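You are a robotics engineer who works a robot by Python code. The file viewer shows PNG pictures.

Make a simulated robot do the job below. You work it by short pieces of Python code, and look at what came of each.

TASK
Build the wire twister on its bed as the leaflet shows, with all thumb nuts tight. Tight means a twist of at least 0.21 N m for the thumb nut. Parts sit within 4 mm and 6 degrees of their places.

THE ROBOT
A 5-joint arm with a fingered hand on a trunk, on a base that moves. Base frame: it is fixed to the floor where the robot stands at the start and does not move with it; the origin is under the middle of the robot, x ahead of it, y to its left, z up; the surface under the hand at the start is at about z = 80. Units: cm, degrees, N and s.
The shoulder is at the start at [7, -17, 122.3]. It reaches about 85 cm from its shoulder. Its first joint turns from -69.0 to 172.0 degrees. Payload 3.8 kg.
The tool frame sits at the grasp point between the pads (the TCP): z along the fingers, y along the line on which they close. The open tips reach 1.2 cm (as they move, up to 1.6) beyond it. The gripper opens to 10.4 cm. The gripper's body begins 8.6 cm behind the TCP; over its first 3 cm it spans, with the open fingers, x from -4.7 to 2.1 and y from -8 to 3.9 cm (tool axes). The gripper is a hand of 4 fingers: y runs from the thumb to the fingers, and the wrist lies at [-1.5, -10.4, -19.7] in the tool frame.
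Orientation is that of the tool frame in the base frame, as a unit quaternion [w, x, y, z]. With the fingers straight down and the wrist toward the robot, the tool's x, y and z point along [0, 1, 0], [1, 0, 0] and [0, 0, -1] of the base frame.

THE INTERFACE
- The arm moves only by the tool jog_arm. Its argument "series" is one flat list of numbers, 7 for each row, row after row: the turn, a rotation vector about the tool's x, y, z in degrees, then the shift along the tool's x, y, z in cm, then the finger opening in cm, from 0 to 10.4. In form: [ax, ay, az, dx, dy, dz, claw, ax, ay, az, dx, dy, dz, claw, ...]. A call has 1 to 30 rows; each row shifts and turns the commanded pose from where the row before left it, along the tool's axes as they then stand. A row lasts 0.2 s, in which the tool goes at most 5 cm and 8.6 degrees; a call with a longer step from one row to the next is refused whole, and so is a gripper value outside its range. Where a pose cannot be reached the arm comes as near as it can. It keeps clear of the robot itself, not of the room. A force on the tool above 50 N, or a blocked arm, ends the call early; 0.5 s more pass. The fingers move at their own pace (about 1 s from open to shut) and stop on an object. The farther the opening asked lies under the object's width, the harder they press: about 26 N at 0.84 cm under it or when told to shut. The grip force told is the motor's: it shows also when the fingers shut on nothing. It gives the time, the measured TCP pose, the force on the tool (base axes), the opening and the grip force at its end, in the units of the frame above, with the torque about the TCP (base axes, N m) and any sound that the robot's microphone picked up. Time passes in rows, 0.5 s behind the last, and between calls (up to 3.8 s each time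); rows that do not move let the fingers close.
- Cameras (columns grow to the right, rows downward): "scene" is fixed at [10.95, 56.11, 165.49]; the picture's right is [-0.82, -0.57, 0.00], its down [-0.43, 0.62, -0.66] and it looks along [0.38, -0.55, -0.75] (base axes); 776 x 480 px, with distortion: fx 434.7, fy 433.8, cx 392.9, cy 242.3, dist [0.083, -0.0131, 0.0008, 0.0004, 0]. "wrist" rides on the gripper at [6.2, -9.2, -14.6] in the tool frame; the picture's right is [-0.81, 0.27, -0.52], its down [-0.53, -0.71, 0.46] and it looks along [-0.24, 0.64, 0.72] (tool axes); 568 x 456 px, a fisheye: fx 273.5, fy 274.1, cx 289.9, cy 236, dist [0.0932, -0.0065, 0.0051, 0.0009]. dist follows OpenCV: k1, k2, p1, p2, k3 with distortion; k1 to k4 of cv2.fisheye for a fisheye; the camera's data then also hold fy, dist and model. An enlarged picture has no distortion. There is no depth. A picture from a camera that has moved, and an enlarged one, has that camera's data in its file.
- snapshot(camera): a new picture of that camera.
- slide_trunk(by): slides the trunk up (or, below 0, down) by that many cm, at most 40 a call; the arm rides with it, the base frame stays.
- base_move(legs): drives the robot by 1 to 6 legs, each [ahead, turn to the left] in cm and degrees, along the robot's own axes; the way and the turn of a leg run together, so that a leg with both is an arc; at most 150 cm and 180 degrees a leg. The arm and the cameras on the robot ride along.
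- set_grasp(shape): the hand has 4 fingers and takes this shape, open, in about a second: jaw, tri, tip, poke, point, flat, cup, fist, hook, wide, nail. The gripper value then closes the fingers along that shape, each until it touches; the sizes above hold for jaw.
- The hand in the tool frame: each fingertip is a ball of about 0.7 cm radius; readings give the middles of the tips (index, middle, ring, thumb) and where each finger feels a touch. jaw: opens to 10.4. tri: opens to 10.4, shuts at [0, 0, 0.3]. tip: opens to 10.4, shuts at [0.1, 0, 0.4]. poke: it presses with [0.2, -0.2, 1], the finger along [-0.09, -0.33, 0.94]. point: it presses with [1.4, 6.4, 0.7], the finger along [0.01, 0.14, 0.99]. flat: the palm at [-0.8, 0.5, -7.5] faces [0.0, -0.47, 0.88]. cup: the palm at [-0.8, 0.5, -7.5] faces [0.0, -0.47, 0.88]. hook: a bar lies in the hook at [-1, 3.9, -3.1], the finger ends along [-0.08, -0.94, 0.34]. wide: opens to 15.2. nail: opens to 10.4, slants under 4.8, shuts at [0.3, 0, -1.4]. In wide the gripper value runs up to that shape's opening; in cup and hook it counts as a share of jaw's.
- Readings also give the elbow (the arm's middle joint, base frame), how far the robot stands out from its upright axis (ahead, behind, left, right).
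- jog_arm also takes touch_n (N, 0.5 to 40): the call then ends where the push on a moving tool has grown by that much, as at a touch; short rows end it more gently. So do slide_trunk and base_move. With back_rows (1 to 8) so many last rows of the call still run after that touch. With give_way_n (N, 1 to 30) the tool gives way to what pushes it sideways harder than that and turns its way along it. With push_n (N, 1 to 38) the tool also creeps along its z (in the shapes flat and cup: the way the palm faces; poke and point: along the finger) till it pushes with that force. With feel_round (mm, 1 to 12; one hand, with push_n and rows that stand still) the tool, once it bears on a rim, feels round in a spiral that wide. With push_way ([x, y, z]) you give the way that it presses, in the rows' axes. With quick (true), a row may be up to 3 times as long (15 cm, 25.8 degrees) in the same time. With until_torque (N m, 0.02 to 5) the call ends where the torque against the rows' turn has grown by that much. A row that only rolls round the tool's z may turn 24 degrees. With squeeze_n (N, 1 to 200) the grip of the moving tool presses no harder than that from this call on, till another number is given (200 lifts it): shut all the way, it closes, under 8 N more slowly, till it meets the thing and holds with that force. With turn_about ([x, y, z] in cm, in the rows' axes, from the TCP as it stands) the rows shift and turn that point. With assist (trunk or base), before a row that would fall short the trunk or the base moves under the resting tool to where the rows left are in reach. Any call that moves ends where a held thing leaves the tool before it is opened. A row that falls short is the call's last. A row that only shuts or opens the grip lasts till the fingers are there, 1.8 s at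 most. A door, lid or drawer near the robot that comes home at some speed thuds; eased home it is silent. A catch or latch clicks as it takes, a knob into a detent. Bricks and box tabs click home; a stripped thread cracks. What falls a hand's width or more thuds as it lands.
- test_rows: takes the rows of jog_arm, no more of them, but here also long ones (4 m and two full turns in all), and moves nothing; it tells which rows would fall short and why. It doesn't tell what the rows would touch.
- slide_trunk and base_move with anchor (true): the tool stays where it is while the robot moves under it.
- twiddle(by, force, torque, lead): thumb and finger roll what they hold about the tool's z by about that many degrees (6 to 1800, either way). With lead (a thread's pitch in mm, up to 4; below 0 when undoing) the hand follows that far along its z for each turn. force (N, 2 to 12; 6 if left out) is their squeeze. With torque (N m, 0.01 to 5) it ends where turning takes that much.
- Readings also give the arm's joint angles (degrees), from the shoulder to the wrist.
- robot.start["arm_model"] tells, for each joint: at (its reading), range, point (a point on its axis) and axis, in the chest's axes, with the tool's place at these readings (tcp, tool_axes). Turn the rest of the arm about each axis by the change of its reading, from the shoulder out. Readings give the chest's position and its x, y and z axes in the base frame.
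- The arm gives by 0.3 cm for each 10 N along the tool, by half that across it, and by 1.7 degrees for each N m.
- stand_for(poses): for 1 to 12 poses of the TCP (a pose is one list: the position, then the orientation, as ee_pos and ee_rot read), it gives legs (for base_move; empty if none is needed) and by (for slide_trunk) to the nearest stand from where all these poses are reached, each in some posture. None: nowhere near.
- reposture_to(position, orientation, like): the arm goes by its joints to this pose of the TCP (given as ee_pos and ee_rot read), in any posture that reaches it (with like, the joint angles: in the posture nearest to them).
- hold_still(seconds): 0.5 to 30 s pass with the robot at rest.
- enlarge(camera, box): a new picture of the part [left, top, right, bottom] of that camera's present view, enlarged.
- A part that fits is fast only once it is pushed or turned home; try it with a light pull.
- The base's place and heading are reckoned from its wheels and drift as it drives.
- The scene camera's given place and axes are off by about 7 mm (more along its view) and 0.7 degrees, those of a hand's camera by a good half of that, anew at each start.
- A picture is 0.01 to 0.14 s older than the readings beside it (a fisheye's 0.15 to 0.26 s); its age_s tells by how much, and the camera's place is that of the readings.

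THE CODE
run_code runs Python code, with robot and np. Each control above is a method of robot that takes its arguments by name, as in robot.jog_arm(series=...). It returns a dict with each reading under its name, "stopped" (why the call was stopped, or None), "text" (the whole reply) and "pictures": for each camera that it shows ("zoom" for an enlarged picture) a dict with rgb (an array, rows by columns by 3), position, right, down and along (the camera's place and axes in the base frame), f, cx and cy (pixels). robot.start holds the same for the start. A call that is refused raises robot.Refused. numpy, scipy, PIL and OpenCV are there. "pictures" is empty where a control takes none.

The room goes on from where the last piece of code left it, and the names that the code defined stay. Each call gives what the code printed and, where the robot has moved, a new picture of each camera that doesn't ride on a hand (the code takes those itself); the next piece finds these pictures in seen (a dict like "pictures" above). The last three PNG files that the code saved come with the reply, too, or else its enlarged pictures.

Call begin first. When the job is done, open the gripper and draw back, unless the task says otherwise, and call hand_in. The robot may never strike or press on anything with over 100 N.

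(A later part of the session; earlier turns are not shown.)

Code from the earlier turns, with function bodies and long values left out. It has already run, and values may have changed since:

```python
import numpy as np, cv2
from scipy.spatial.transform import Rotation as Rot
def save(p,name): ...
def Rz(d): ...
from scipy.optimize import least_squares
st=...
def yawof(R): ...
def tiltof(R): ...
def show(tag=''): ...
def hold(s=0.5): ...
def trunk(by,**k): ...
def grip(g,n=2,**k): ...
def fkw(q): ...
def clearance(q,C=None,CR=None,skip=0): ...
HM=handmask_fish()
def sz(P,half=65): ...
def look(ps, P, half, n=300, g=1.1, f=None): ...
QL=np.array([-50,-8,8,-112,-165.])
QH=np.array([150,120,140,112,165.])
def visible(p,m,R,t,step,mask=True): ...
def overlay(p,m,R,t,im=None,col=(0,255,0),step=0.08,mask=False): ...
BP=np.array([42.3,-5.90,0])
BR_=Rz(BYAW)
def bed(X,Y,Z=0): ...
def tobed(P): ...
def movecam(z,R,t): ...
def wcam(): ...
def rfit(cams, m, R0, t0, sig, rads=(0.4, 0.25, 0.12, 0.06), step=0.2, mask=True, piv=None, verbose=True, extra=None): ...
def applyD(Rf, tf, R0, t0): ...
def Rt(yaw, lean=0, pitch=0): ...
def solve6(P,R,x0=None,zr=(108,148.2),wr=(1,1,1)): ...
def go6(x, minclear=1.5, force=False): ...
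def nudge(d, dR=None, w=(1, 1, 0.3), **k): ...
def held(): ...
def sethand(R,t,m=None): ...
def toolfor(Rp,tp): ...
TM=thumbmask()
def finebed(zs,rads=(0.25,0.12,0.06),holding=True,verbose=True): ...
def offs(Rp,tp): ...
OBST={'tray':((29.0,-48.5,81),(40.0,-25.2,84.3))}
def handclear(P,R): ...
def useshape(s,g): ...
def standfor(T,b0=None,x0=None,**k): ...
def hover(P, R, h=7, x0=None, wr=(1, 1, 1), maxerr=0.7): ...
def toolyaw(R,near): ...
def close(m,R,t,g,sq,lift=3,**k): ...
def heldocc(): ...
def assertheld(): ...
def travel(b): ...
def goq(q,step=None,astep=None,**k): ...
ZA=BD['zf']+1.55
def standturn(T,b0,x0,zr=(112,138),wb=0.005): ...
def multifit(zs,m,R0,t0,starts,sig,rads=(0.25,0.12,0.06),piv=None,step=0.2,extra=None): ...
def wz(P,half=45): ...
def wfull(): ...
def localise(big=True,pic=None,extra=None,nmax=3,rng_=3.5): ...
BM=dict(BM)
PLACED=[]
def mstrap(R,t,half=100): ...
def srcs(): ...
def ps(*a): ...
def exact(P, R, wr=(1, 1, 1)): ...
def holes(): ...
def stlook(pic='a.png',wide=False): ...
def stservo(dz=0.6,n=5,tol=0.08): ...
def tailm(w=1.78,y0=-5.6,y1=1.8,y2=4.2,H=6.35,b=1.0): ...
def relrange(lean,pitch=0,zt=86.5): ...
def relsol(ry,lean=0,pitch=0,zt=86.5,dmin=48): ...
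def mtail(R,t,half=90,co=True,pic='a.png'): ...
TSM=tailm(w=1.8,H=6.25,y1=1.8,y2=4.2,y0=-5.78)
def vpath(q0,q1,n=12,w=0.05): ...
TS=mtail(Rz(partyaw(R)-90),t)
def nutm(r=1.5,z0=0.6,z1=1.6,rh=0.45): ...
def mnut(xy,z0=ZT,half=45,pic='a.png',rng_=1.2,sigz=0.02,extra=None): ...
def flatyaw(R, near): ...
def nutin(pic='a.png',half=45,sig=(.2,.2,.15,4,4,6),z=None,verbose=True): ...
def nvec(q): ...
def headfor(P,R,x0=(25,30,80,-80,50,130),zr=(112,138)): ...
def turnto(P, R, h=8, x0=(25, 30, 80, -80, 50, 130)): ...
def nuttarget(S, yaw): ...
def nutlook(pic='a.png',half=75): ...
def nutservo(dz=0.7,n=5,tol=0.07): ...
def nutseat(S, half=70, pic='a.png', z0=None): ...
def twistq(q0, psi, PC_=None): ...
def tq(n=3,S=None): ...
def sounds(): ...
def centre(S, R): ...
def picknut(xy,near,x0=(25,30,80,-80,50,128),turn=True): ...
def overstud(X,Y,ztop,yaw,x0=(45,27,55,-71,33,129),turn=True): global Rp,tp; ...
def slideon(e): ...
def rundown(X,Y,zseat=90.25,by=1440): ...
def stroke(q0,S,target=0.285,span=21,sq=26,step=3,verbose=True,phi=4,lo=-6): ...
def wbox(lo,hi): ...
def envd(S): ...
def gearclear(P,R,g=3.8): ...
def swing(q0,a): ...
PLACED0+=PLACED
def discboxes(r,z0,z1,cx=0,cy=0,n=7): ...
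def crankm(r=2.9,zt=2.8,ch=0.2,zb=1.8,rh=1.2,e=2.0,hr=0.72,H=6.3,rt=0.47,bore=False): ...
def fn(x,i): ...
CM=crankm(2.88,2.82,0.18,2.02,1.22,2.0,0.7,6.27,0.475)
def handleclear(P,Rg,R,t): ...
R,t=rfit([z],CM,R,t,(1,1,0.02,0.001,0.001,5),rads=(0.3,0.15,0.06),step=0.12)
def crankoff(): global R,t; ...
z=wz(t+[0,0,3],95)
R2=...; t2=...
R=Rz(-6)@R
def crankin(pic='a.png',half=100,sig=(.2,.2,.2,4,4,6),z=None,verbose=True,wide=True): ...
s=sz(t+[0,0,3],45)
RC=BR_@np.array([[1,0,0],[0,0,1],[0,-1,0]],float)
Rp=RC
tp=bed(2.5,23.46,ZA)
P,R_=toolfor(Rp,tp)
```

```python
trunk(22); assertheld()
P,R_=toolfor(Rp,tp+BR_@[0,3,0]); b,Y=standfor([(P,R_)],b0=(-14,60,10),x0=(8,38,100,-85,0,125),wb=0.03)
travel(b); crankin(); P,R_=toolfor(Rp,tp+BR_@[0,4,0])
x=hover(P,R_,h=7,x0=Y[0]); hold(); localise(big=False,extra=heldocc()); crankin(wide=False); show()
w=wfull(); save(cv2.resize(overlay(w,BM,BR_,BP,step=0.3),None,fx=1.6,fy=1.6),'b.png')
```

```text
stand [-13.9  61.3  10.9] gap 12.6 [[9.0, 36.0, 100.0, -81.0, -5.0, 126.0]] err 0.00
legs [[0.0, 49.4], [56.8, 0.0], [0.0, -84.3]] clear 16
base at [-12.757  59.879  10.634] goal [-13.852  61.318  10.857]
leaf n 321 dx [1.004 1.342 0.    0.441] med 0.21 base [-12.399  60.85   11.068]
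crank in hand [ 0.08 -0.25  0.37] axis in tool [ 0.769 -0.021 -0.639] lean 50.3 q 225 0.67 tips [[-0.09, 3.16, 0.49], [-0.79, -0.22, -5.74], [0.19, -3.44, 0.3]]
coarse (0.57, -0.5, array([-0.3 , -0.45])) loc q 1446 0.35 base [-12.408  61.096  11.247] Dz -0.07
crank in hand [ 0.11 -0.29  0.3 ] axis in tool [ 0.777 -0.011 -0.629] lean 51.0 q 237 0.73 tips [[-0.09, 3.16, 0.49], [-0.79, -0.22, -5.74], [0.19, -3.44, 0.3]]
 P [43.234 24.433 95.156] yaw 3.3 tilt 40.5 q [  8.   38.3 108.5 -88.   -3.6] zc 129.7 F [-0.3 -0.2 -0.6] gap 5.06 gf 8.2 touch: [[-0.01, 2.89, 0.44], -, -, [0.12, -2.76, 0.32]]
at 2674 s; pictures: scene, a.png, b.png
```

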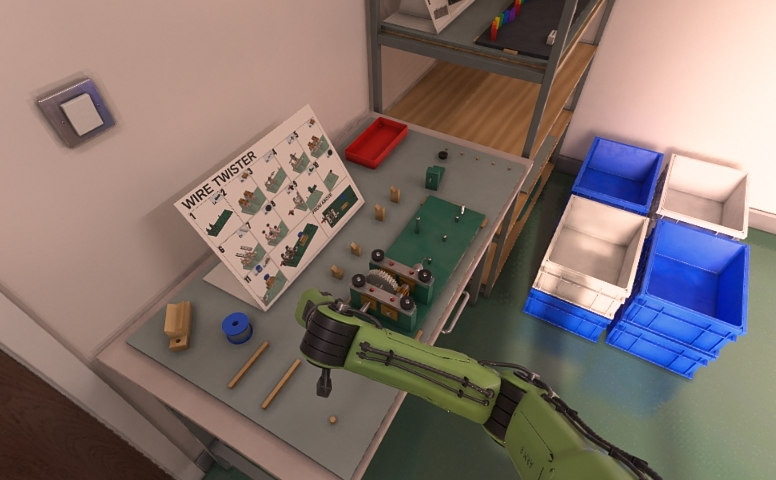

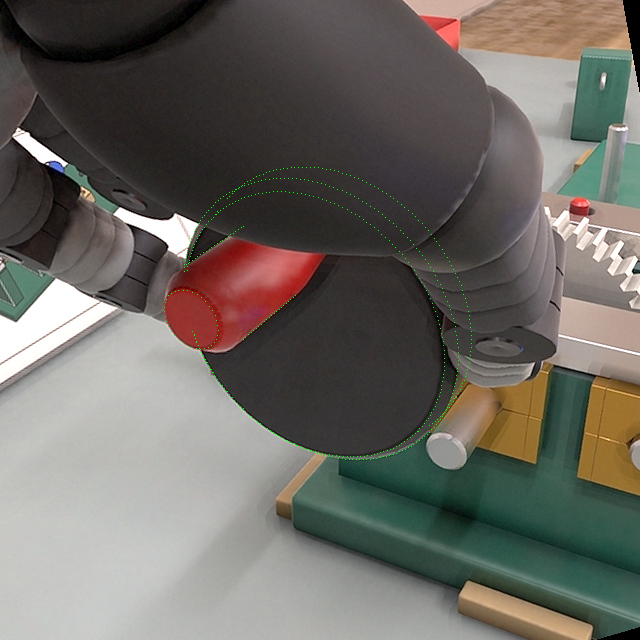

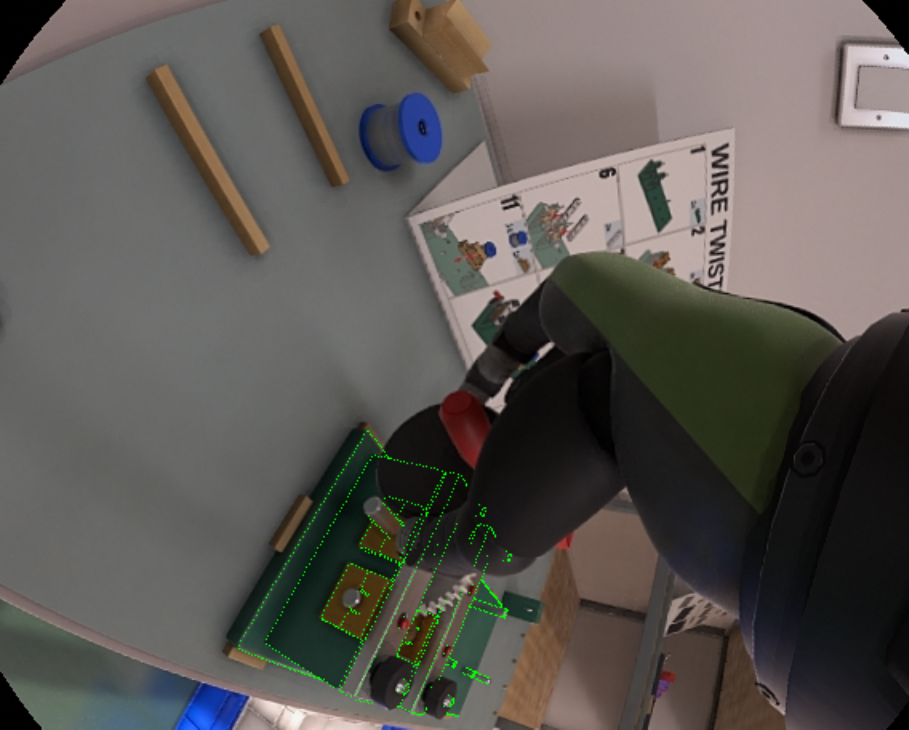

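```python
open('lib44.py','w').write('''
def cklook(pic='a.png',half=125,wide=False):
    c=held()[1]; z=wz(c+BR_@[-1.5,-1,-1],half); ex=heldocc(); piv=np.r_[st.P[:2],88]
    R,t=rfit([dict(z,hm=TM2)],BM,BR_,BP,[.5,.5,0.2,0.01,0.01,0.3],rads=(0.25,0.12,0.06),piv=piv,extra=ex,step=0.12,verbose=False); q=st.fitq
    yw=np.degrees(np.arctan2(R[1,0],R[0,0])); cc=(piv-t)@R; R2=Rz(yw); dR,dt=applyD(R2,piv-R2@cc,BR_,BP); z=movecam(z,dR,dt)
    crankin(pic=None,z=z,sig=(.1,.1,.1,3,3,3),verbose=False,wide=wide); e,a=offs(Rp,tp)
    print('off',e.round(2),'ang',a.round(1),'bed %d %.2f'%(q[0],q[3]),'part %.2f'%st.fitq[3],'F',(st.F@st.DR.T@BR_).round(1))
    cam=look(z,held()[1]+BR_@[-1.5,0,-0.5],7.5,800,g=1.4); im=overlay(cam,BM,BR_,BP); st.im=overlay(cam,CM,*held(),im=im,col=(255,0,255)); st.z=z
    if pic: save(st.im,pic)
    return e,a
def ckmove(d,dR=None,**k):
    # shift the crank's hub by d (bed axes) and turn it by dR about the hub; the turn about the shaft is left free
    R,t=held(); dR=np.eye(3) if dR is None else dR; p0,R0=fkw(st.q); h=st.R.T@(t-st.P); h0=p0+R0@h; tgt=h0+BR_@np.array(d,float); R1=dR@R0
    def f(x):
        p,Rr=fkw(x); return np.r_[(p+Rr@h-tgt)*5,(np.degrees(Rot.from_matrix(Rr@R1.T).as_rotvec())@BR_)*[0.5,0.15,1]]
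    s=least_squares(f,np.clip(st.q,QL+.1,QH-.1),bounds=(QL,QH)); return goq(s.x,**k)
''')
exec(open('lib44.py').read())
TM2=np.maximum(HM,TM)
BM['circs']=BM['circs']+[((2.5,23.46,ZA),(0,1,0),0.42)]
crankin(wide=False,pic=None); P,R_=toolfor(Rp,tp+BR_@[0,3,0]); x=hover(P,R_,h=3,x0=np.r_[st.q,st.C[2]-7]); hold(); cklook('b.png'); trunk(-3,touch_n=3); hold(); e,a=cklook(); show()
```

```text
crank in hand [ 0.12 -0.31  0.26] axis in tool [ 0.777 -0.009 -0.629] lean 51.0 q 239 0.73 tips [[-0.09, 3.16, 0.49], [-0.79, -0.22, -5.74], [0.19, -3.44, 0.3]]
off [0.08 2.86 2.83] ang [ 0.3 -0.1 -0.3] bed 1327 0.22 part 0.48 F [ 0.   0.4 -0.5]
off [ 0.14  2.86 -0.07] ang [-0.   0.9  0.3] bed 1188 0.30 part 0.61 F [ 0.4 -0.2 -0.3]
 P [43.052 22.976 87.871] yaw 3.7 tilt 39.8 q [  5.2  37.  101.  -79.4  -3.3] zc 127.8 F [ 0.4 -0.1 -0.2] gap 5.06 gf 7.9 touch: [[0.06, 2.83, 0.44], -, -, [0.09, -2.83, 0.32]]
at 2680 s; pictures: scene, b.png, a.png
```

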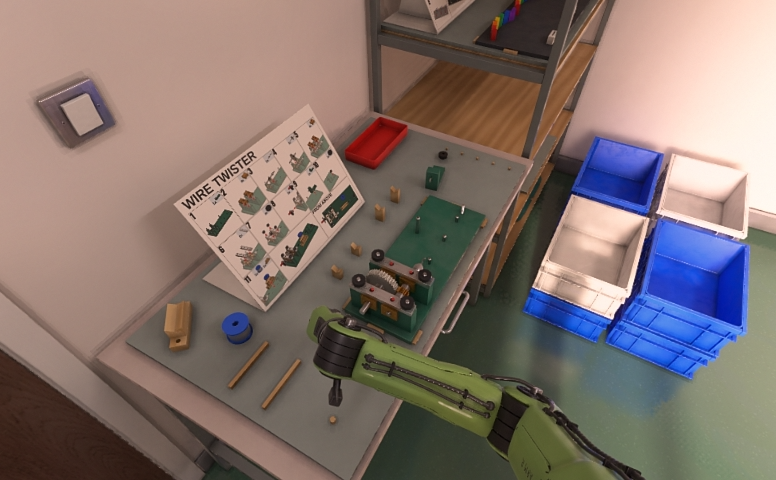

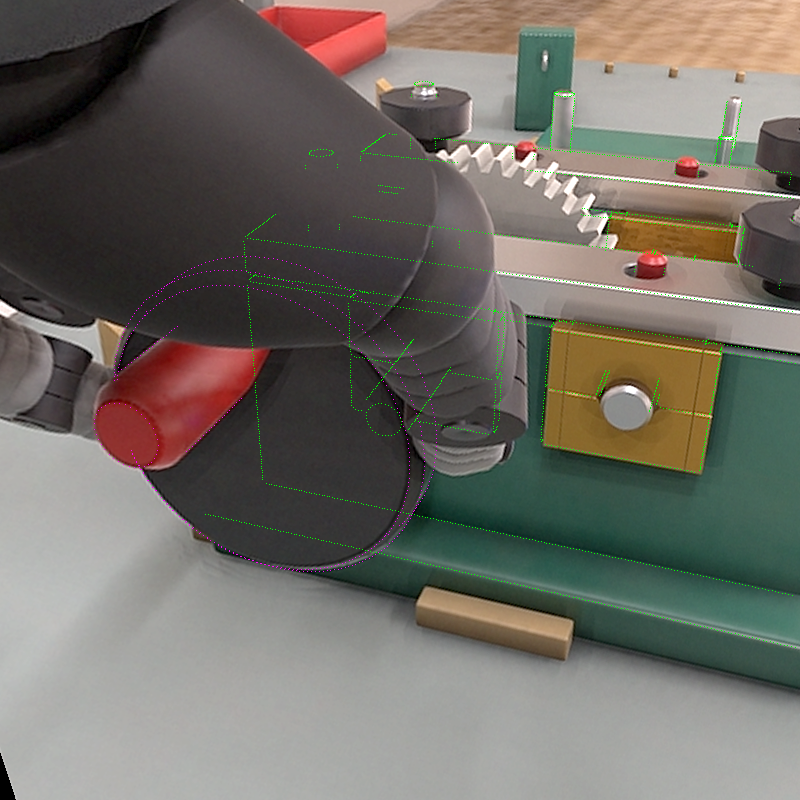

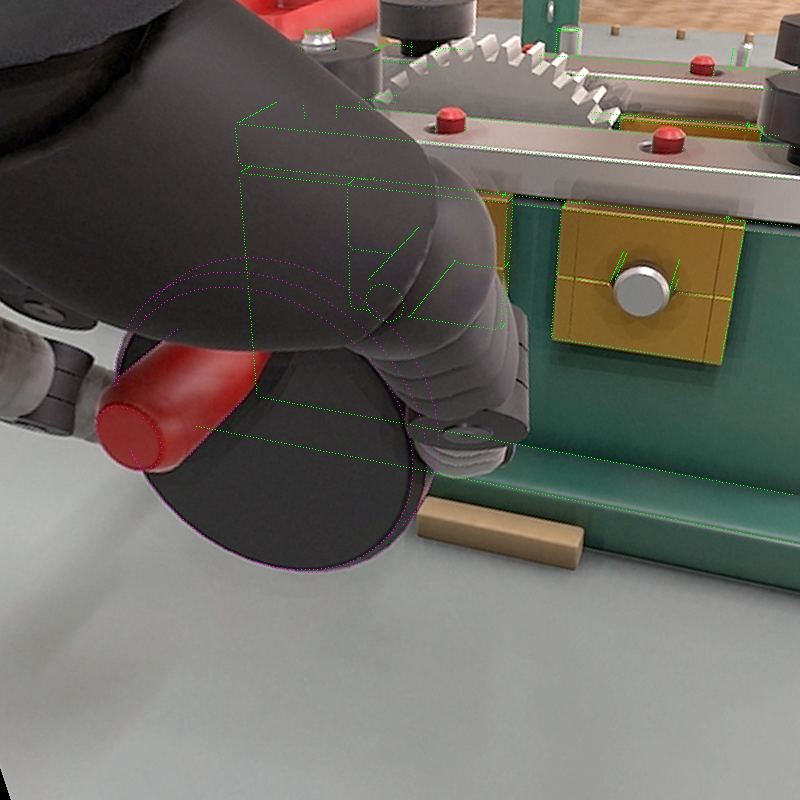

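```python
def ckservo(dy=0.5,n=6,tol=0.07):
    for i in range(n):
        e,a=cklook()
        if (np.hypot(e[0],e[2])<tol and abs(e[1]-dy)<0.25) or i==n-1: break
        ckmove((np.array([0,dy,0])-e)*[0.85,1,0.85],Rp@held()[0].T); hold()
    return e,a
e,a=ckservo()
s=sz(tp,30); save(overlay(look(s,tp,6,600,g=1.4),CM,*held()),'b.png')
```

```text
off [ 0.17  2.83 -0.07] ang [0.  1.  0.3] bed 1165 0.28 part 0.61 F [ 0.4 -0.2 -0.3]
off [ 0.02  0.54 -0.14] ang [-1.  -3.4 -0.3] bed 1080 0.25 part 0.63 F [ 0.3 -0.2 -1. ]
off [-0.09  0.62  0.03] ang [-1.1 -3.4  0.1] bed 1074 0.28 part 0.62 F [-0.1 -0.5 -0.1]
off [-0.03  0.53  0.01] ang [-1.1 -3.2  0.4] bed 1087 0.35 part 0.59 F [-0.1 -0.3 -0.6]
at 2683 s; pictures: scene, a.png, b.png
```

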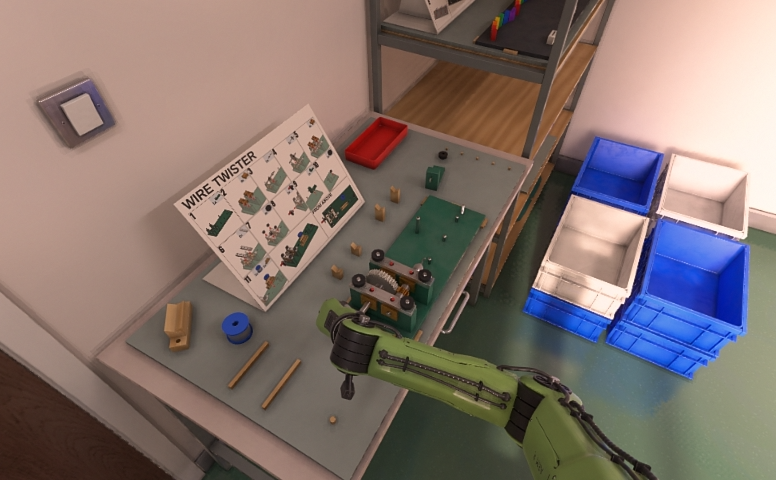

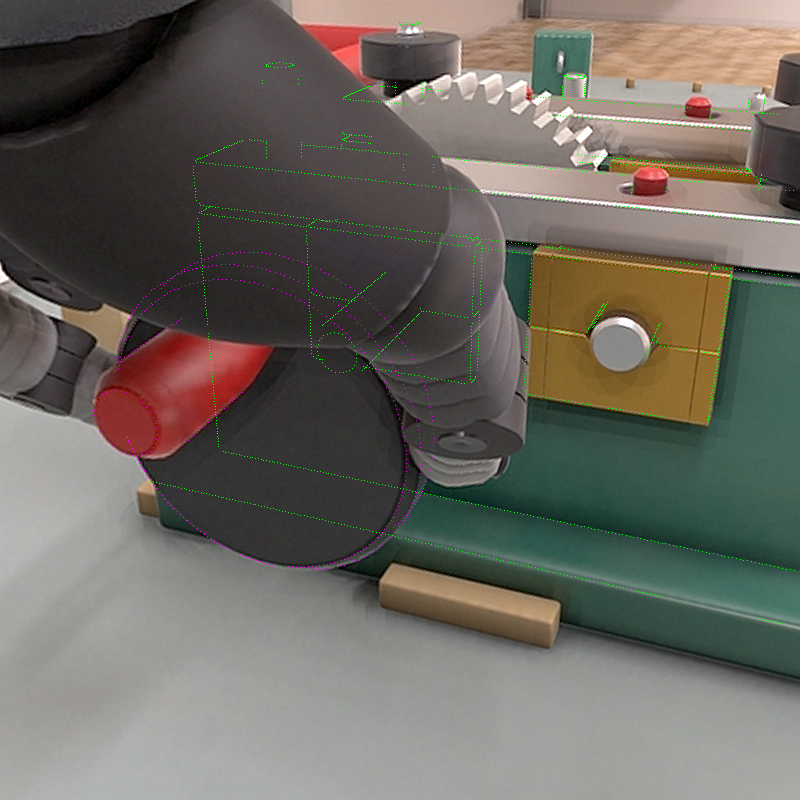

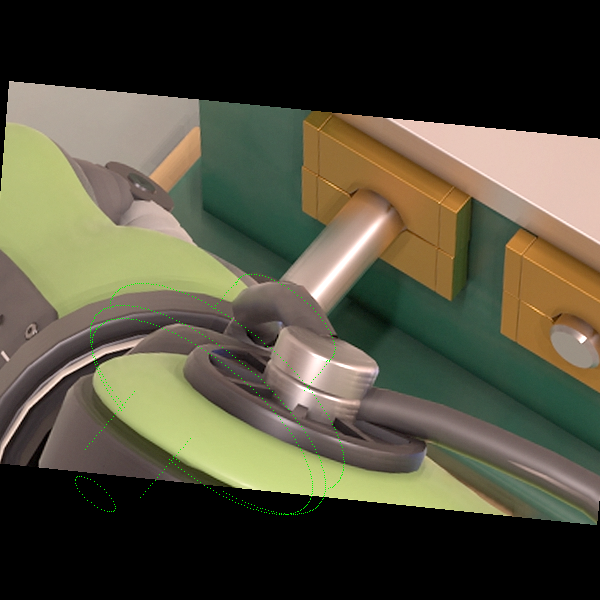

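```python
r=ckmove([-e[0]*0.5,-1.25,-e[2]*0.5],touch_n=2.5); print(r['stopped'],sounds()); hold(); e,a=cklook(); show()
```

```text
None []
off [-0.03 -0.79 -0.03] ang [-2.  -5.5 -0.3] bed 1056 0.39 part 0.69 F [-0.  -0.2 -0.4]
 P [43.158 19.341 87.892] yaw 3.5 tilt 40.6 q [ -0.3  43.1 100.1 -69.9   5. ] zc 127.8 F [-0.  -0.2 -0.4] gap 5.08 gf 7.9 touch: [[-0.03, 2.93, 0.35], -, -, [0.09, -2.82, 0.29]]
at 2685 s; pictures: scene, a.png
```

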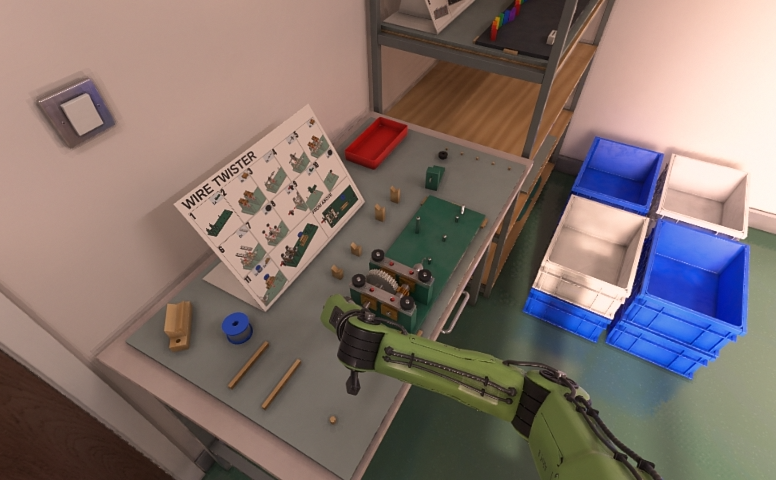

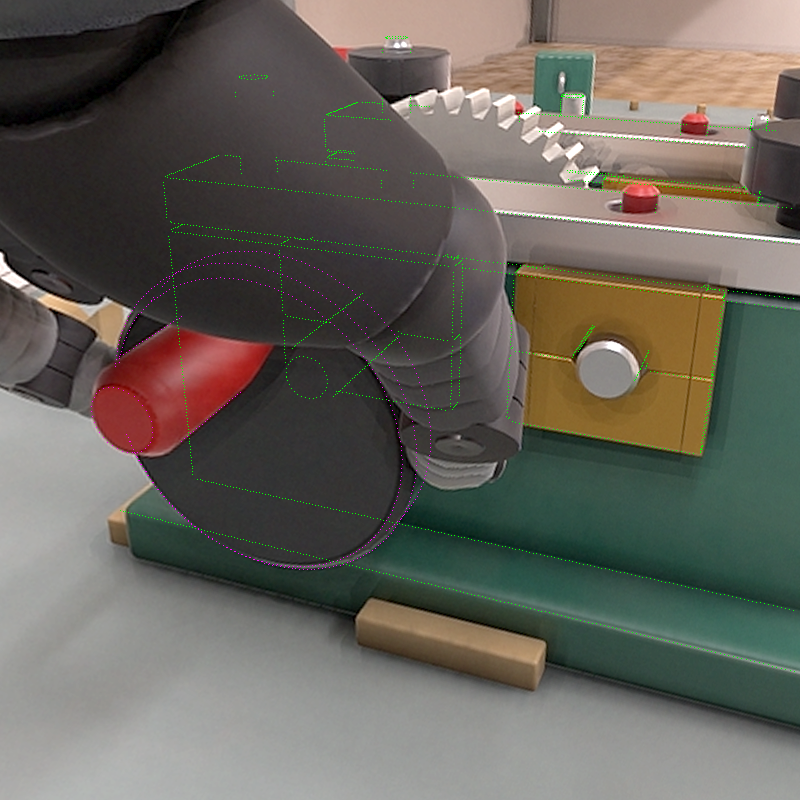

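```python
r=ckmove([0,-0.6,0],Rot.from_rotvec(np.radians(BR_@[1.5,0,0])).as_matrix(),touch_n=4); print(r['stopped'],sounds(),st.F); hold(); e,a=cklook()
if not r['stopped']:
    r=ckmove([-e[0]*.5,-0.7,-e[2]*.5],touch_n=4); print(r['stopped'],sounds(),st.F); hold(); e,a=cklook()
show()
```

```text
None [] [-1.2 -1.1 -1.9]
off [-0.02 -1.51 -0.05] ang [-0.1 -8.3  0.2] bed 1044 0.29 part 0.61 F [-0.8 -0.1 -1.1]
None [] [-2.3  1.  -0.3]
off [ 0.02 -1.95  0.  ] ang [ 0.3 -9.6  0. ] bed 1021 0.37 part 0.69 F [-1.7  2.8 -1.6]
 P [43.349 18.141 88.085] yaw 3.5 tilt 39.7 q [ -3.5  46.3 100.1 -64.6  11.3] zc 127.8 F [-2.2  2.4 -1.6] gap 5.03 gf 8.3 touch: [[-0.09, 2.69, 0.41], -, -, [0.1, -3.01, 0.3]]
at 2687 s; pictures: scene, a.png
```

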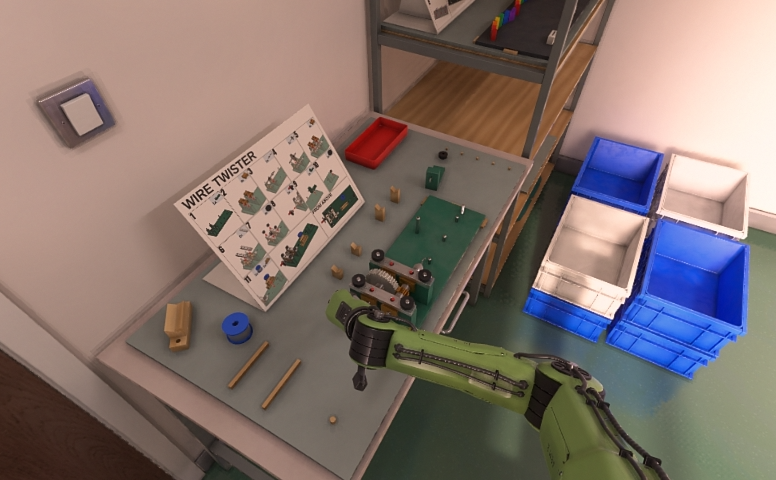

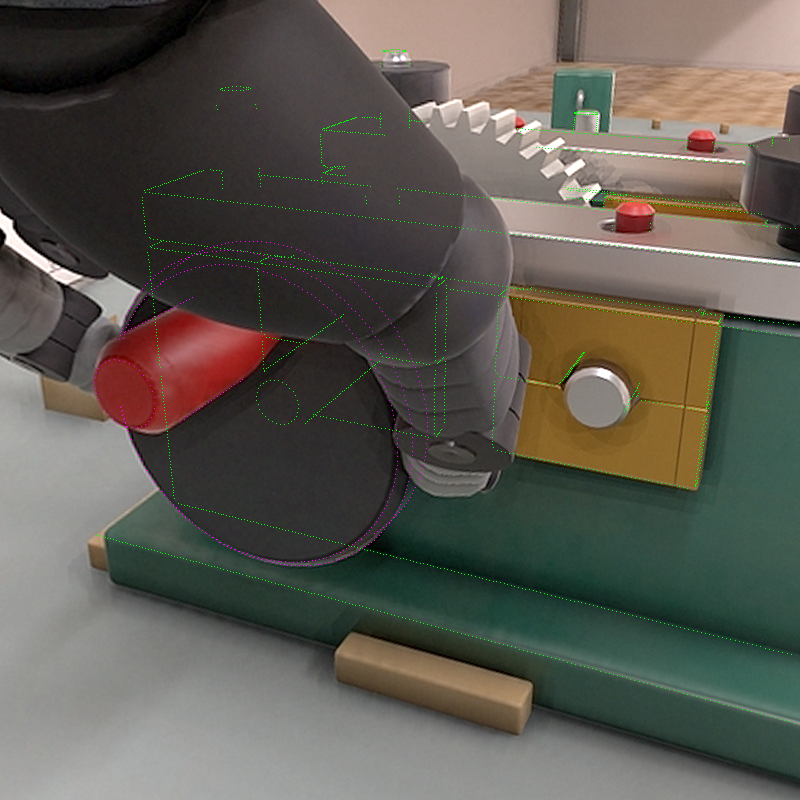

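```python
for i in range(3):
    r=ckmove([-0.04 if i==0 else 0,-0.17,0],touch_n=5); print(r['stopped'],sounds(),st.F); hold(); e,a=cklook()
    if st.F[1]>7: break
show()
```

```text
None ['heard: snap'] [-2.8  5.  -2.4]
off [ 0.01 -1.94 -0.01] ang [ 0.2 -9.5  0.3] bed 1025 0.41 part 0.67 F [-1.5  5.6 -1.9]
None [] [-2.7  6.2 -0.4]
off [ 0.02 -2.08 -0.13] ang [ 0.2 -9.5  0.5] bed 1013 0.34 part 0.65 F [-1.7  5.8 -1.6]
None [] [ 0.2 -3.3  0.8]
off [ 0.1  -2.32 -0.53] ang [  5.7 -10.8   0.9] bed 986 0.40 part 0.24 F [-0.3 -4.3  3. ]
 P [43.294 17.354 88.007] yaw 3.4 tilt 39.9 q [ -4.2  47.2  99.4 -63.2  12.6] zc 127.7 F [ 0.6 -4.2  3. ] gap 3.75 gf 8.2 touch: [[0.43, 2.57, -0.5], -, -, [0.04, -2.6, -0.85]]
at 2691 s; pictures: scene, a.png
```

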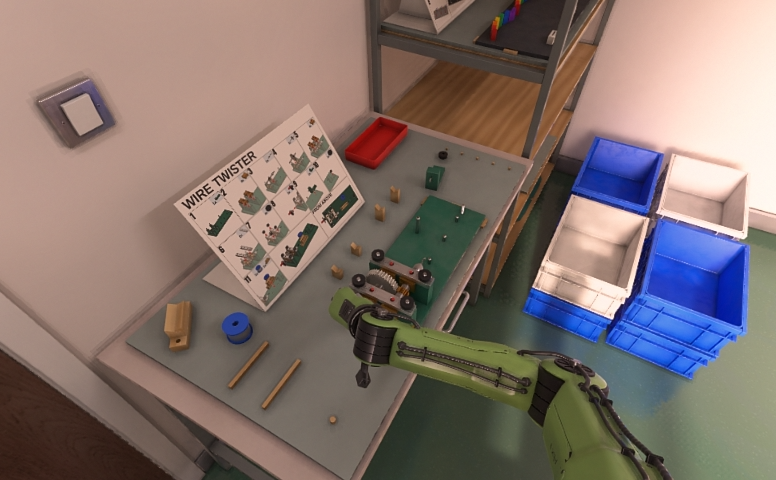

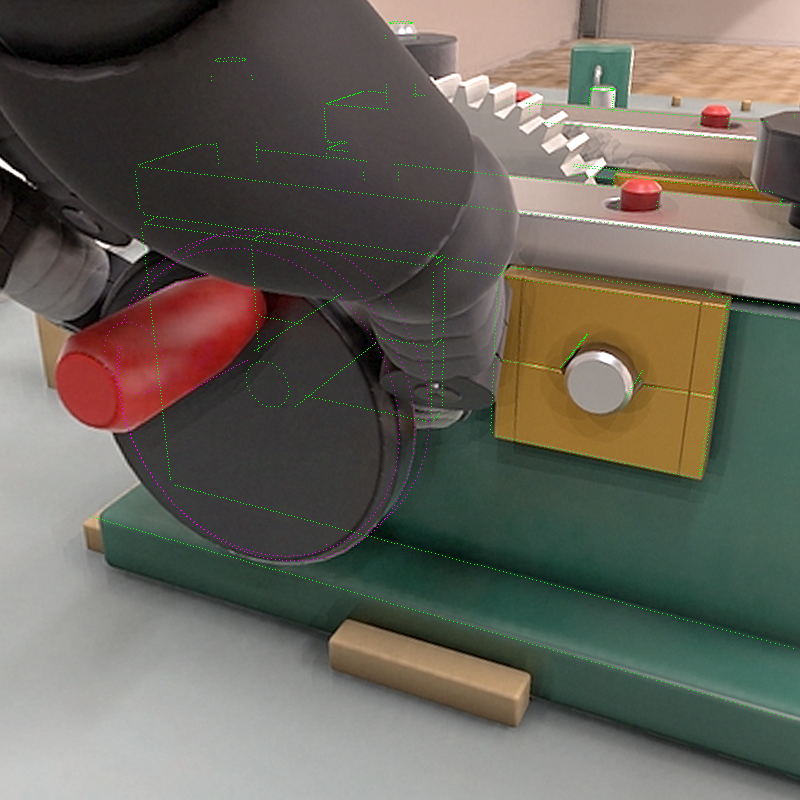

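```python
grip(7.6,3); show(); st.m=None
# back off along the shaft and up
nudge(BR_@np.array([0,1.5,0]),w=(0.3,0.3,0.3),touch_n=3); show(); r=trunk(9,touch_n=3); show(); hold()
Rp=RC@Rz(-9.5); tp=bed(2.5,21.55,ZA)
z=wz(tp+BR_@[0,2,0],100); ex=[(CM['boxes'],Rp,tp)]; PLACED.append((CM,Rp,tp)); z=finebed([z],holding=False)[0]; PLACED.pop()
R,t=multifit([z],CM,Rp,tp,[np.r_[BR_@[0,dy,0],BR_@[0,b,0]] for dy in (-0.3,0,0.3) for b in (-20,-10,0,10,20)],(.05,.3,.05,1,10,1),piv=tp,step=0.12); print(tobed(t),np.degrees(Rot.from_matrix(R@RC.T).as_rotvec())@BR_,st.fitq)
save(overlay(look(z,tp+BR_@[0,2,0],7,700,g=1.4),CM,R,t),'a.png')
```

```text
P [43.348 17.664 88.093] yaw 3.6 tilt 39.9 q [ -4.2  47.3  99.7 -63.2  12.7] zc 127.7 F [-0.5 -0.8  2.5] gap 7.65 gf 0.1 touch: [-, [-0.62, 0.16, -2.45], -, -]
 P [43.254 18.996 87.963] yaw 3.9 tilt 39.3 q [ -3.7  45.7 101.3 -65.3  11.1] zc 127.8 F [ 0.1 -0.5 -0.1] gap 7.65 gf 0.1 
 P [43.205 19.083 96.993] yaw 3.8 tilt 39.3 q [ -3.7  45.8 101.4 -65.4  11.2] zc 136.8 F [-0.2  0.8  0. ] gap 7.65 gf 0.0 
fit n=991/1043 med=0.019 in=0.39 dx [-0.173  0.174 -0.005  0.     0.001  0.252]
[ 2.484 21.749 87.639] [ 0.318 -4.243 -0.219] (415, np.int64(419), 0.008164531314617777, 0.6587112171837709)
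at 2702 s; pictures: scene, a.png
```

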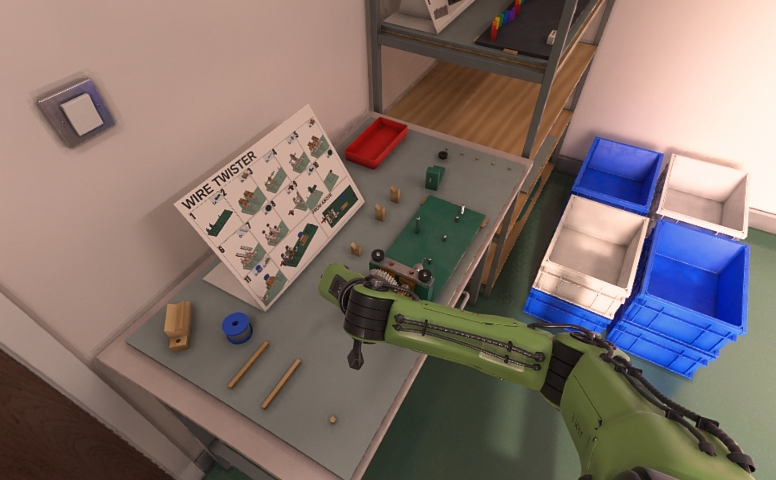

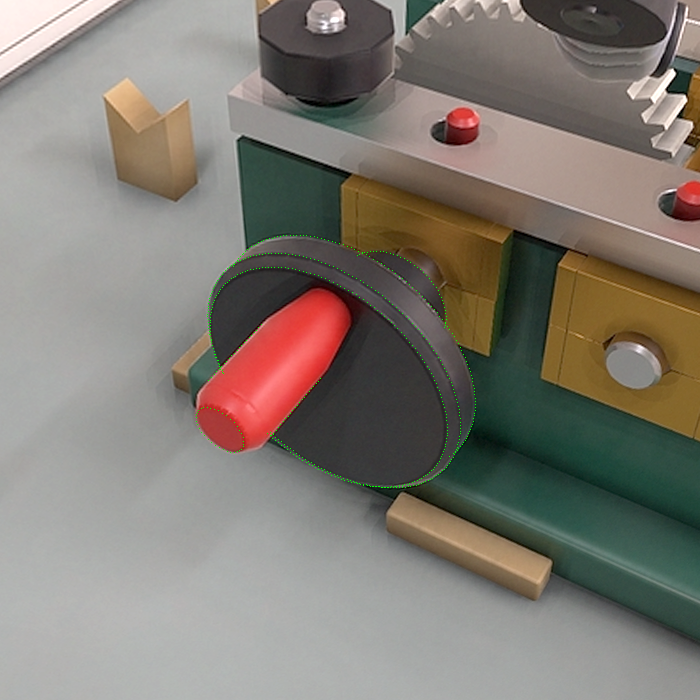

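```python
CKF=(R,t); OBST['crank']=((-0.5,21.5,84.7),(5.5,28.2,90.7))
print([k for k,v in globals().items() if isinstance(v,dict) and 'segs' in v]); ps('gearshaft','spindle'); print([(len(m['segs']),tobed(t).round(2)) for m,R,t in PLACED0])
x,e=solve6(bed(-5,14,99),Rt(-35,0,10),wr=(.2,.2,.2),x0=(20,15,100,-90,20,135)); print(x,e); go6(x); hold(); localise(big=False)
zA=wz(bed(2.5,19,88),90); cA=look(zA,bed(2.5,19,88),8,900,g=1.3); save(overlay(cA,CM,*CKF),'a.png')
```

```text
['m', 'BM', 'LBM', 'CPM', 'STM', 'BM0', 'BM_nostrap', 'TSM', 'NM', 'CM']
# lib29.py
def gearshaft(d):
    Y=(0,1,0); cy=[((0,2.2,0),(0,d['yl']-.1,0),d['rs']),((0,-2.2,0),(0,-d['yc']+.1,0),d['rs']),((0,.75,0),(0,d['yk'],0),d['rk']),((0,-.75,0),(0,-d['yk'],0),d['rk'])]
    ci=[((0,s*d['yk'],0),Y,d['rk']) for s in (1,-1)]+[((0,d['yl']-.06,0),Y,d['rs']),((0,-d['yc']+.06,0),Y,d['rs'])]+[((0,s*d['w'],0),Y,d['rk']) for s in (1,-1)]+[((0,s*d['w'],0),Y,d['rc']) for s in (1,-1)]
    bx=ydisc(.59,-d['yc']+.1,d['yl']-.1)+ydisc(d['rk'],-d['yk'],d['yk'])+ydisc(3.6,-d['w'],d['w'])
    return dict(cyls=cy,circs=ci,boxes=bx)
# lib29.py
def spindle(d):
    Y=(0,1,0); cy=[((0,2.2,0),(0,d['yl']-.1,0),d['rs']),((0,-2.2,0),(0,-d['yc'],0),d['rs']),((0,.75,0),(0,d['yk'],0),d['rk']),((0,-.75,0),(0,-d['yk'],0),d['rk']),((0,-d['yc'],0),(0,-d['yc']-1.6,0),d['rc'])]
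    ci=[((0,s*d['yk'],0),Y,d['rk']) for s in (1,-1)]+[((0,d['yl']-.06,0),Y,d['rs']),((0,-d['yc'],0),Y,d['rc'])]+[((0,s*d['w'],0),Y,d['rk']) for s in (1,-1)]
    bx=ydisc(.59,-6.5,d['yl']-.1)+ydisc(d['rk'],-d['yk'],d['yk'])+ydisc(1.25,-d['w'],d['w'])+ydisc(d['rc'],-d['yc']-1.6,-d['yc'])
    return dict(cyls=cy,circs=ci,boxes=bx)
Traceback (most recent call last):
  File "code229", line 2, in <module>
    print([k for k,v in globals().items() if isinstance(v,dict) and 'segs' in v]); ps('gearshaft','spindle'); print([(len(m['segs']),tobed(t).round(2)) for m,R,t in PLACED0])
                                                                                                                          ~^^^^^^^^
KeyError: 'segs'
at 2702 s; pictures: none, as the robot has not moved
```

```python
print([(list(m),tobed(t).round(2)) for m,R,t in PLACED0 if 'segs' not in m]); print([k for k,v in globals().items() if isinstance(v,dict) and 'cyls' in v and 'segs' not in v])
x,e=solve6(bed(-5,14,99),Rt(-35,0,10),wr=(.2,.2,.2),x0=(20,15,100,-90,20,135)); print(x,e); go6(x); hold(); localise(big=False)
zA=wz(bed(2.5,19,88),90); cA=look(zA,bed(2.5,19,88),8,900,g=1.3); save(overlay(cA,CM,*CKF),'a.png')
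```

```text
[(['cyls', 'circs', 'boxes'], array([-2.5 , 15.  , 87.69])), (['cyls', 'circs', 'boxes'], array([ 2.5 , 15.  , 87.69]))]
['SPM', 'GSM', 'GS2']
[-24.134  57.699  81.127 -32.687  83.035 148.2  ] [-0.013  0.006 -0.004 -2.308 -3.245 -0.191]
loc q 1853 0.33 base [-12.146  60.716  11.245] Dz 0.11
at 2706 s; pictures: scene, a.png
```

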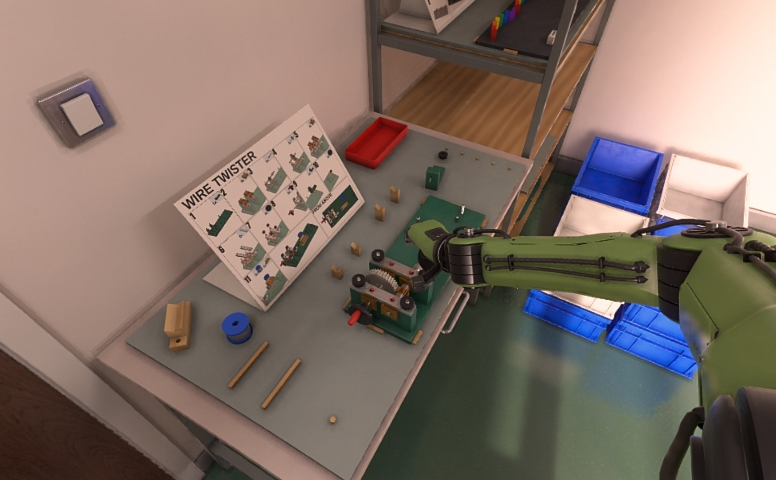

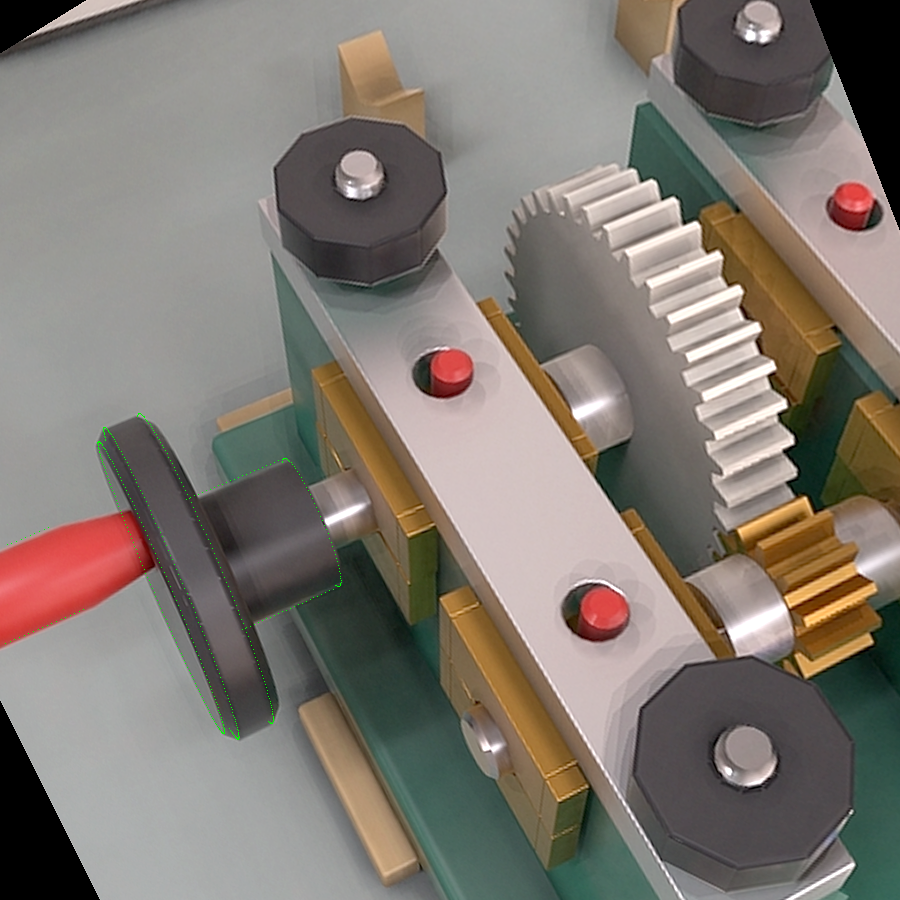

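```python
(mS,RS,tS),(mG,RG,tG)=[p for p in PLACED0 if 'segs' not in p[0]]
z=wz(bed(2.5,18,88),100); PLACED.append((CM,*CKF)); z=finebed([z],holding=False)[0]; PLACED.pop()
ex=[([b for b in BM['boxes'] if not (b[0][1]>12.7 and b[1][1]<17.3) and (b[1][1]-b[0][1])<8],BR_,BP),(CM['boxes'],*CKF)]
for nm,(m,R,t) in dict(gear=(mG,RG,tG),spindle=(mS,RS,tS)).items():
    R2,t2=multifit([z],m,R,t,[np.r_[BR_@[0,dy,0],0,0,0] for dy in (-0.2,0,0.2)],(.03,.3,.03,.1,.1,.1),piv=t,step=0.1,extra=ex,rads=(0.15,0.1,0.05)); print(nm,tobed(t2),st.fitq)
    if nm=='gear': im=overlay(look(z,bed(2.5,18,88),8,900,g=1.3),m,R2,t2)
R2,t2=rfit([z],CM,*CKF,(.03,.3,.03,.3,3,.3),step=0.1,rads=(0.15,0.1,0.05)); print('crank',tobed(t2)); save(overlay(look(z,bed(2.5,18,88),8,900,g=1.3),CM,R2,t2,im=im),'a.png')
```

```text
fit n=1806/1954 med=0.022 in=0.27 dx [ 0.009 -0.003 -0.01  -0.007 -0.002 -0.013]
gear [ 2.474 15.084 87.642] (341, np.int64(390), 0.021005606328314236, 0.2794871794871795)
spindle [-2.509 15.01  87.678] (152, np.int64(157), 0.013641943963037056, 0.5031847133757962)
fit n=406/490 med=0.015 in=0.40 dx [-0.009  0.045 -0.011 -0.305 -0.62   0.246]
crank [ 2.478 21.795 87.628]
at 2706 s; pictures: a.png
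```

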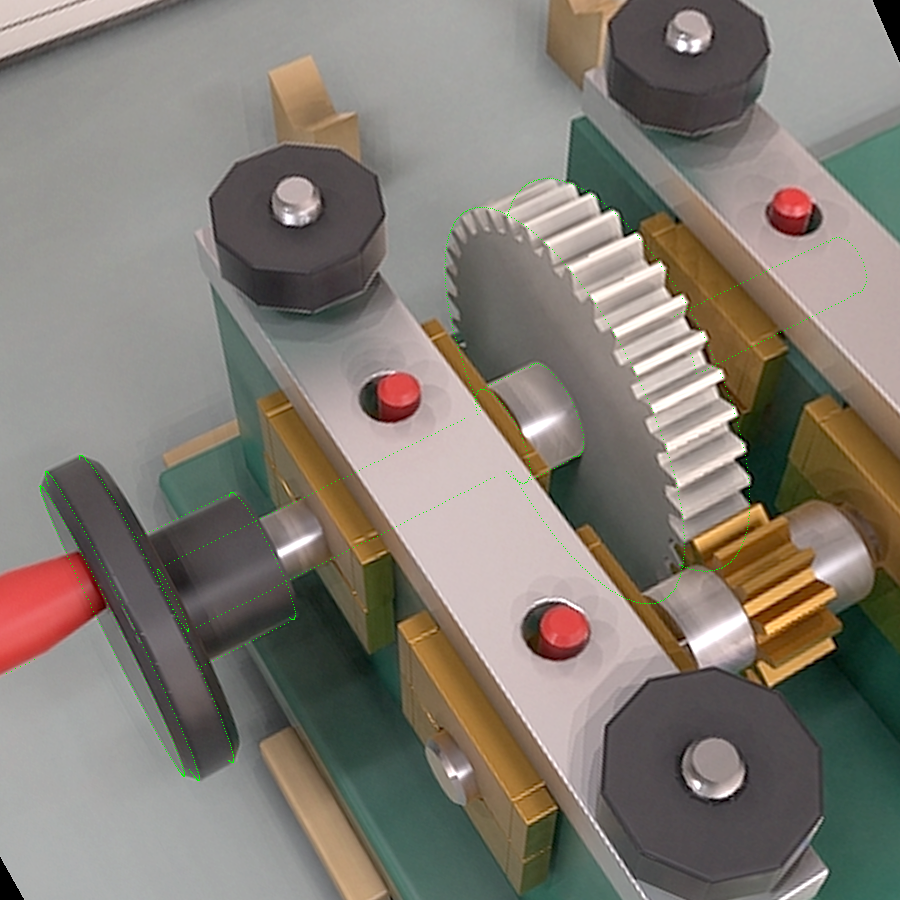

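```python
BM['boxes']=BM['boxes']+[((2.5-a,23.7,ZA-b),(2.5+a,24.6,ZA+b)) for a,b in ((2.7,1),(2.05,2.05),(1,2.7))]+[((1.7,21.8,ZA-.8),(3.3,23.7,ZA+.8))]
BM['circs']=[c for c in BM['circs'] if c[0][1]!=23.46]
useshape('tri',5.4)
R,t=TS; Rg=Rt(toolyaw(R@Rz(90),0)); Pg=t+R@[0,2.95,4.75]+[0,0,0.35]
Pp=bed(-2.5,-15.75+2.95,82.72+5.1); print(Pg,yawof(Rg),Pp)
for b0 in [(-10,-15,0),(-15,-25,0)]:
    sp,Y=standturn([(Pg,Rg),(Pp,Rt(4.4))],b0,(20,5,90,-80,5,126),wb=0.01)
del OBST['tail']; print(handclear(Pg,Rg),handclear(Pp,Rt(4.4)))
```

```text
[ 54.52  -31.678  86.212] 15.351260548453698 [ 40.787 -18.854  87.82 ]
spot [ -4.029 -27.069] [[32.0, -4.0, 110.0, -105.0, -6.0, 113.0, 8.0], [-47.0, 57.0, 135.0, -86.0, 109.0, 132.0, 69.0]] err [0.533 0.064]
spot [ -4.03  -27.069] [[32.0, -4.0, 110.0, -105.0, -6.0, 113.0, 8.0], [-47.0, 57.0, 135.0, -86.0, 109.0, 132.0, 69.0]] err [0.533 0.064]
{'table': (3.9, 3)} {}
at 2709 s; pictures: scene
```

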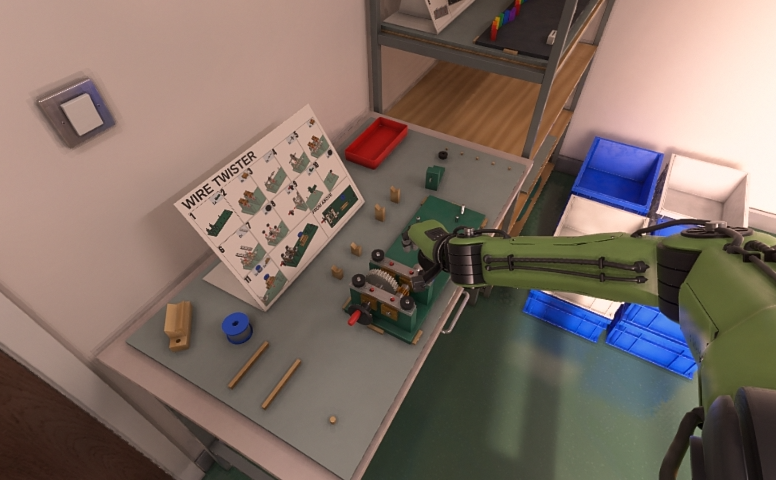

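```python
def viscount(Rg,Pg,R,t):
    P0,R0=st.P.copy(),st.R.copy()
    try:
        st.P,st.R=Pg,Rg; c=dict(wcam(),hm=TM); c.setdefault('rgb',np.zeros((456,568,3),np.uint8)); Pw,Tw,N,ok=visible(c,TSM,R,t,0.2,True)
    finally: st.P,st.R=P0,R0
    L=(Pw-t)@R; return int((ok&(L[:,1]<1.7)).sum()),int((ok&(L[:,1]>=1.7)).sum())
for lean in (0,15,30):
    Rg=Rt(15.35,lean); Pg=t+R@[0,2.95,4.75]-Rg@[0,0,0.4]; Rq=Rt(4.4,lean); Pp=bed(-2.5,-12.8,82.72+4.75)-Rq@[0,0,0.4]
    print(lean,viscount(Rg,Pg,R,t)); sp,Y=standturn([(Pg,Rg),(Pp,Rq)],(-12,-10,0),(20,15,90,-80,5,126),wb=0.01)
```

```text
0 (35, 122)
spot [ -4.029 -27.068] [[32.0, -4.0, 110.0, -105.0, -6.0, 113.0, 8.0], [-47.0, 57.0, 135.0, -86.0, 109.0, 132.0, 69.0]] err [0.533 0.064]
15 (30, 125)
spot [-13.331 -11.185] [[36.0, 1.0, 71.0, -67.0, -22.0, 126.0, -2.0], [-6.0, 34.0, 124.0, -94.0, 36.0, 128.0, 34.0]] err [0.001 0.001]
30 (52, 124)
spot [-13.914 -10.237] [[15.0, 30.0, 87.0, -67.0, -1.0, 128.0, 23.0], [-22.0, 50.0, 123.0, -100.0, 54.0, 129.0, 48.0]] err [0.001 0.001]
at 2709 s; pictures: none, as the robot has not moved
```

```python
OBST['spin']=((4.2,-7.5,82),(5.4,-6.4,88.3)); LEAN=28; TPC=np.array([0,-0.1,0.4])
def tgp(R,t): Rg=Rt(toolyaw(R@Rz(90),0),LEAN); return t+R@[0,2.95,4.5]-Rg@TPC,Rg
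Pg,Rg=tgp(*TS); Pp,Rq=tgp(BR_,bed(-2.5,-15.75,82.72))
sp,YT=standturn([(Pg,Rg),(Pp,Rq)],(-16,-10,0),(15,30,87,-70,0,126),wb=0.01); print(handclear(Pg,Rg),handclear(Pp,Rq))
travel(np.r_[sp,YT[0][6]]); x=hover(Pg,Rg,h=6,x0=YT[0][:6]); hold(); show(); TS=mtail(*TS)
```

```text
spot [-17.043 -10.733] [[24.0, 26.0, 78.0, -64.0, -7.0, 127.0, 21.0], [-13.0, 47.0, 117.0, -96.0, 46.0, 128.0, 46.0]] err [0.001 0.001]
{'table': (3.3, 3)} {'table': (4.9, 3), 'spin': (2.9, 5)}
legs [[0.0, 74.8], [-71.7, 0.0], [0.0, -65.3]] clear 19
base at [-17.111 -10.229  20.65 ] goal [-17.043 -10.733  20.718]
leaf n 1743 dx [-1.913 -1.021  0.     0.022] med 0.29 base [-18.971 -11.093  20.673]
coarse (0.66, 0.0, array([-0. ,  0.3])) loc q 1721 0.25 base [-18.844 -11.809  21.048] Dz 0.04
 P [ 54.557 -31.673  92.018] yaw 15.4 tilt 28.1 q [ 28.6  26.1  77.5 -68.5  -8.7] zc 129.7 F [-0.4 -0.1 -0. ] gap 5.45 gf 0.0 
(0.84, 0.0, array([-0.2, -0.4])) fit n=327/364 med=0.012 in=0.50 dx [ 0.009 -0.038  0.003 -0.    -0.     0.316]
[ 55.11  -34.96   81.115] 105.66716330475167
at 2732 s; pictures: scene, a.png
```

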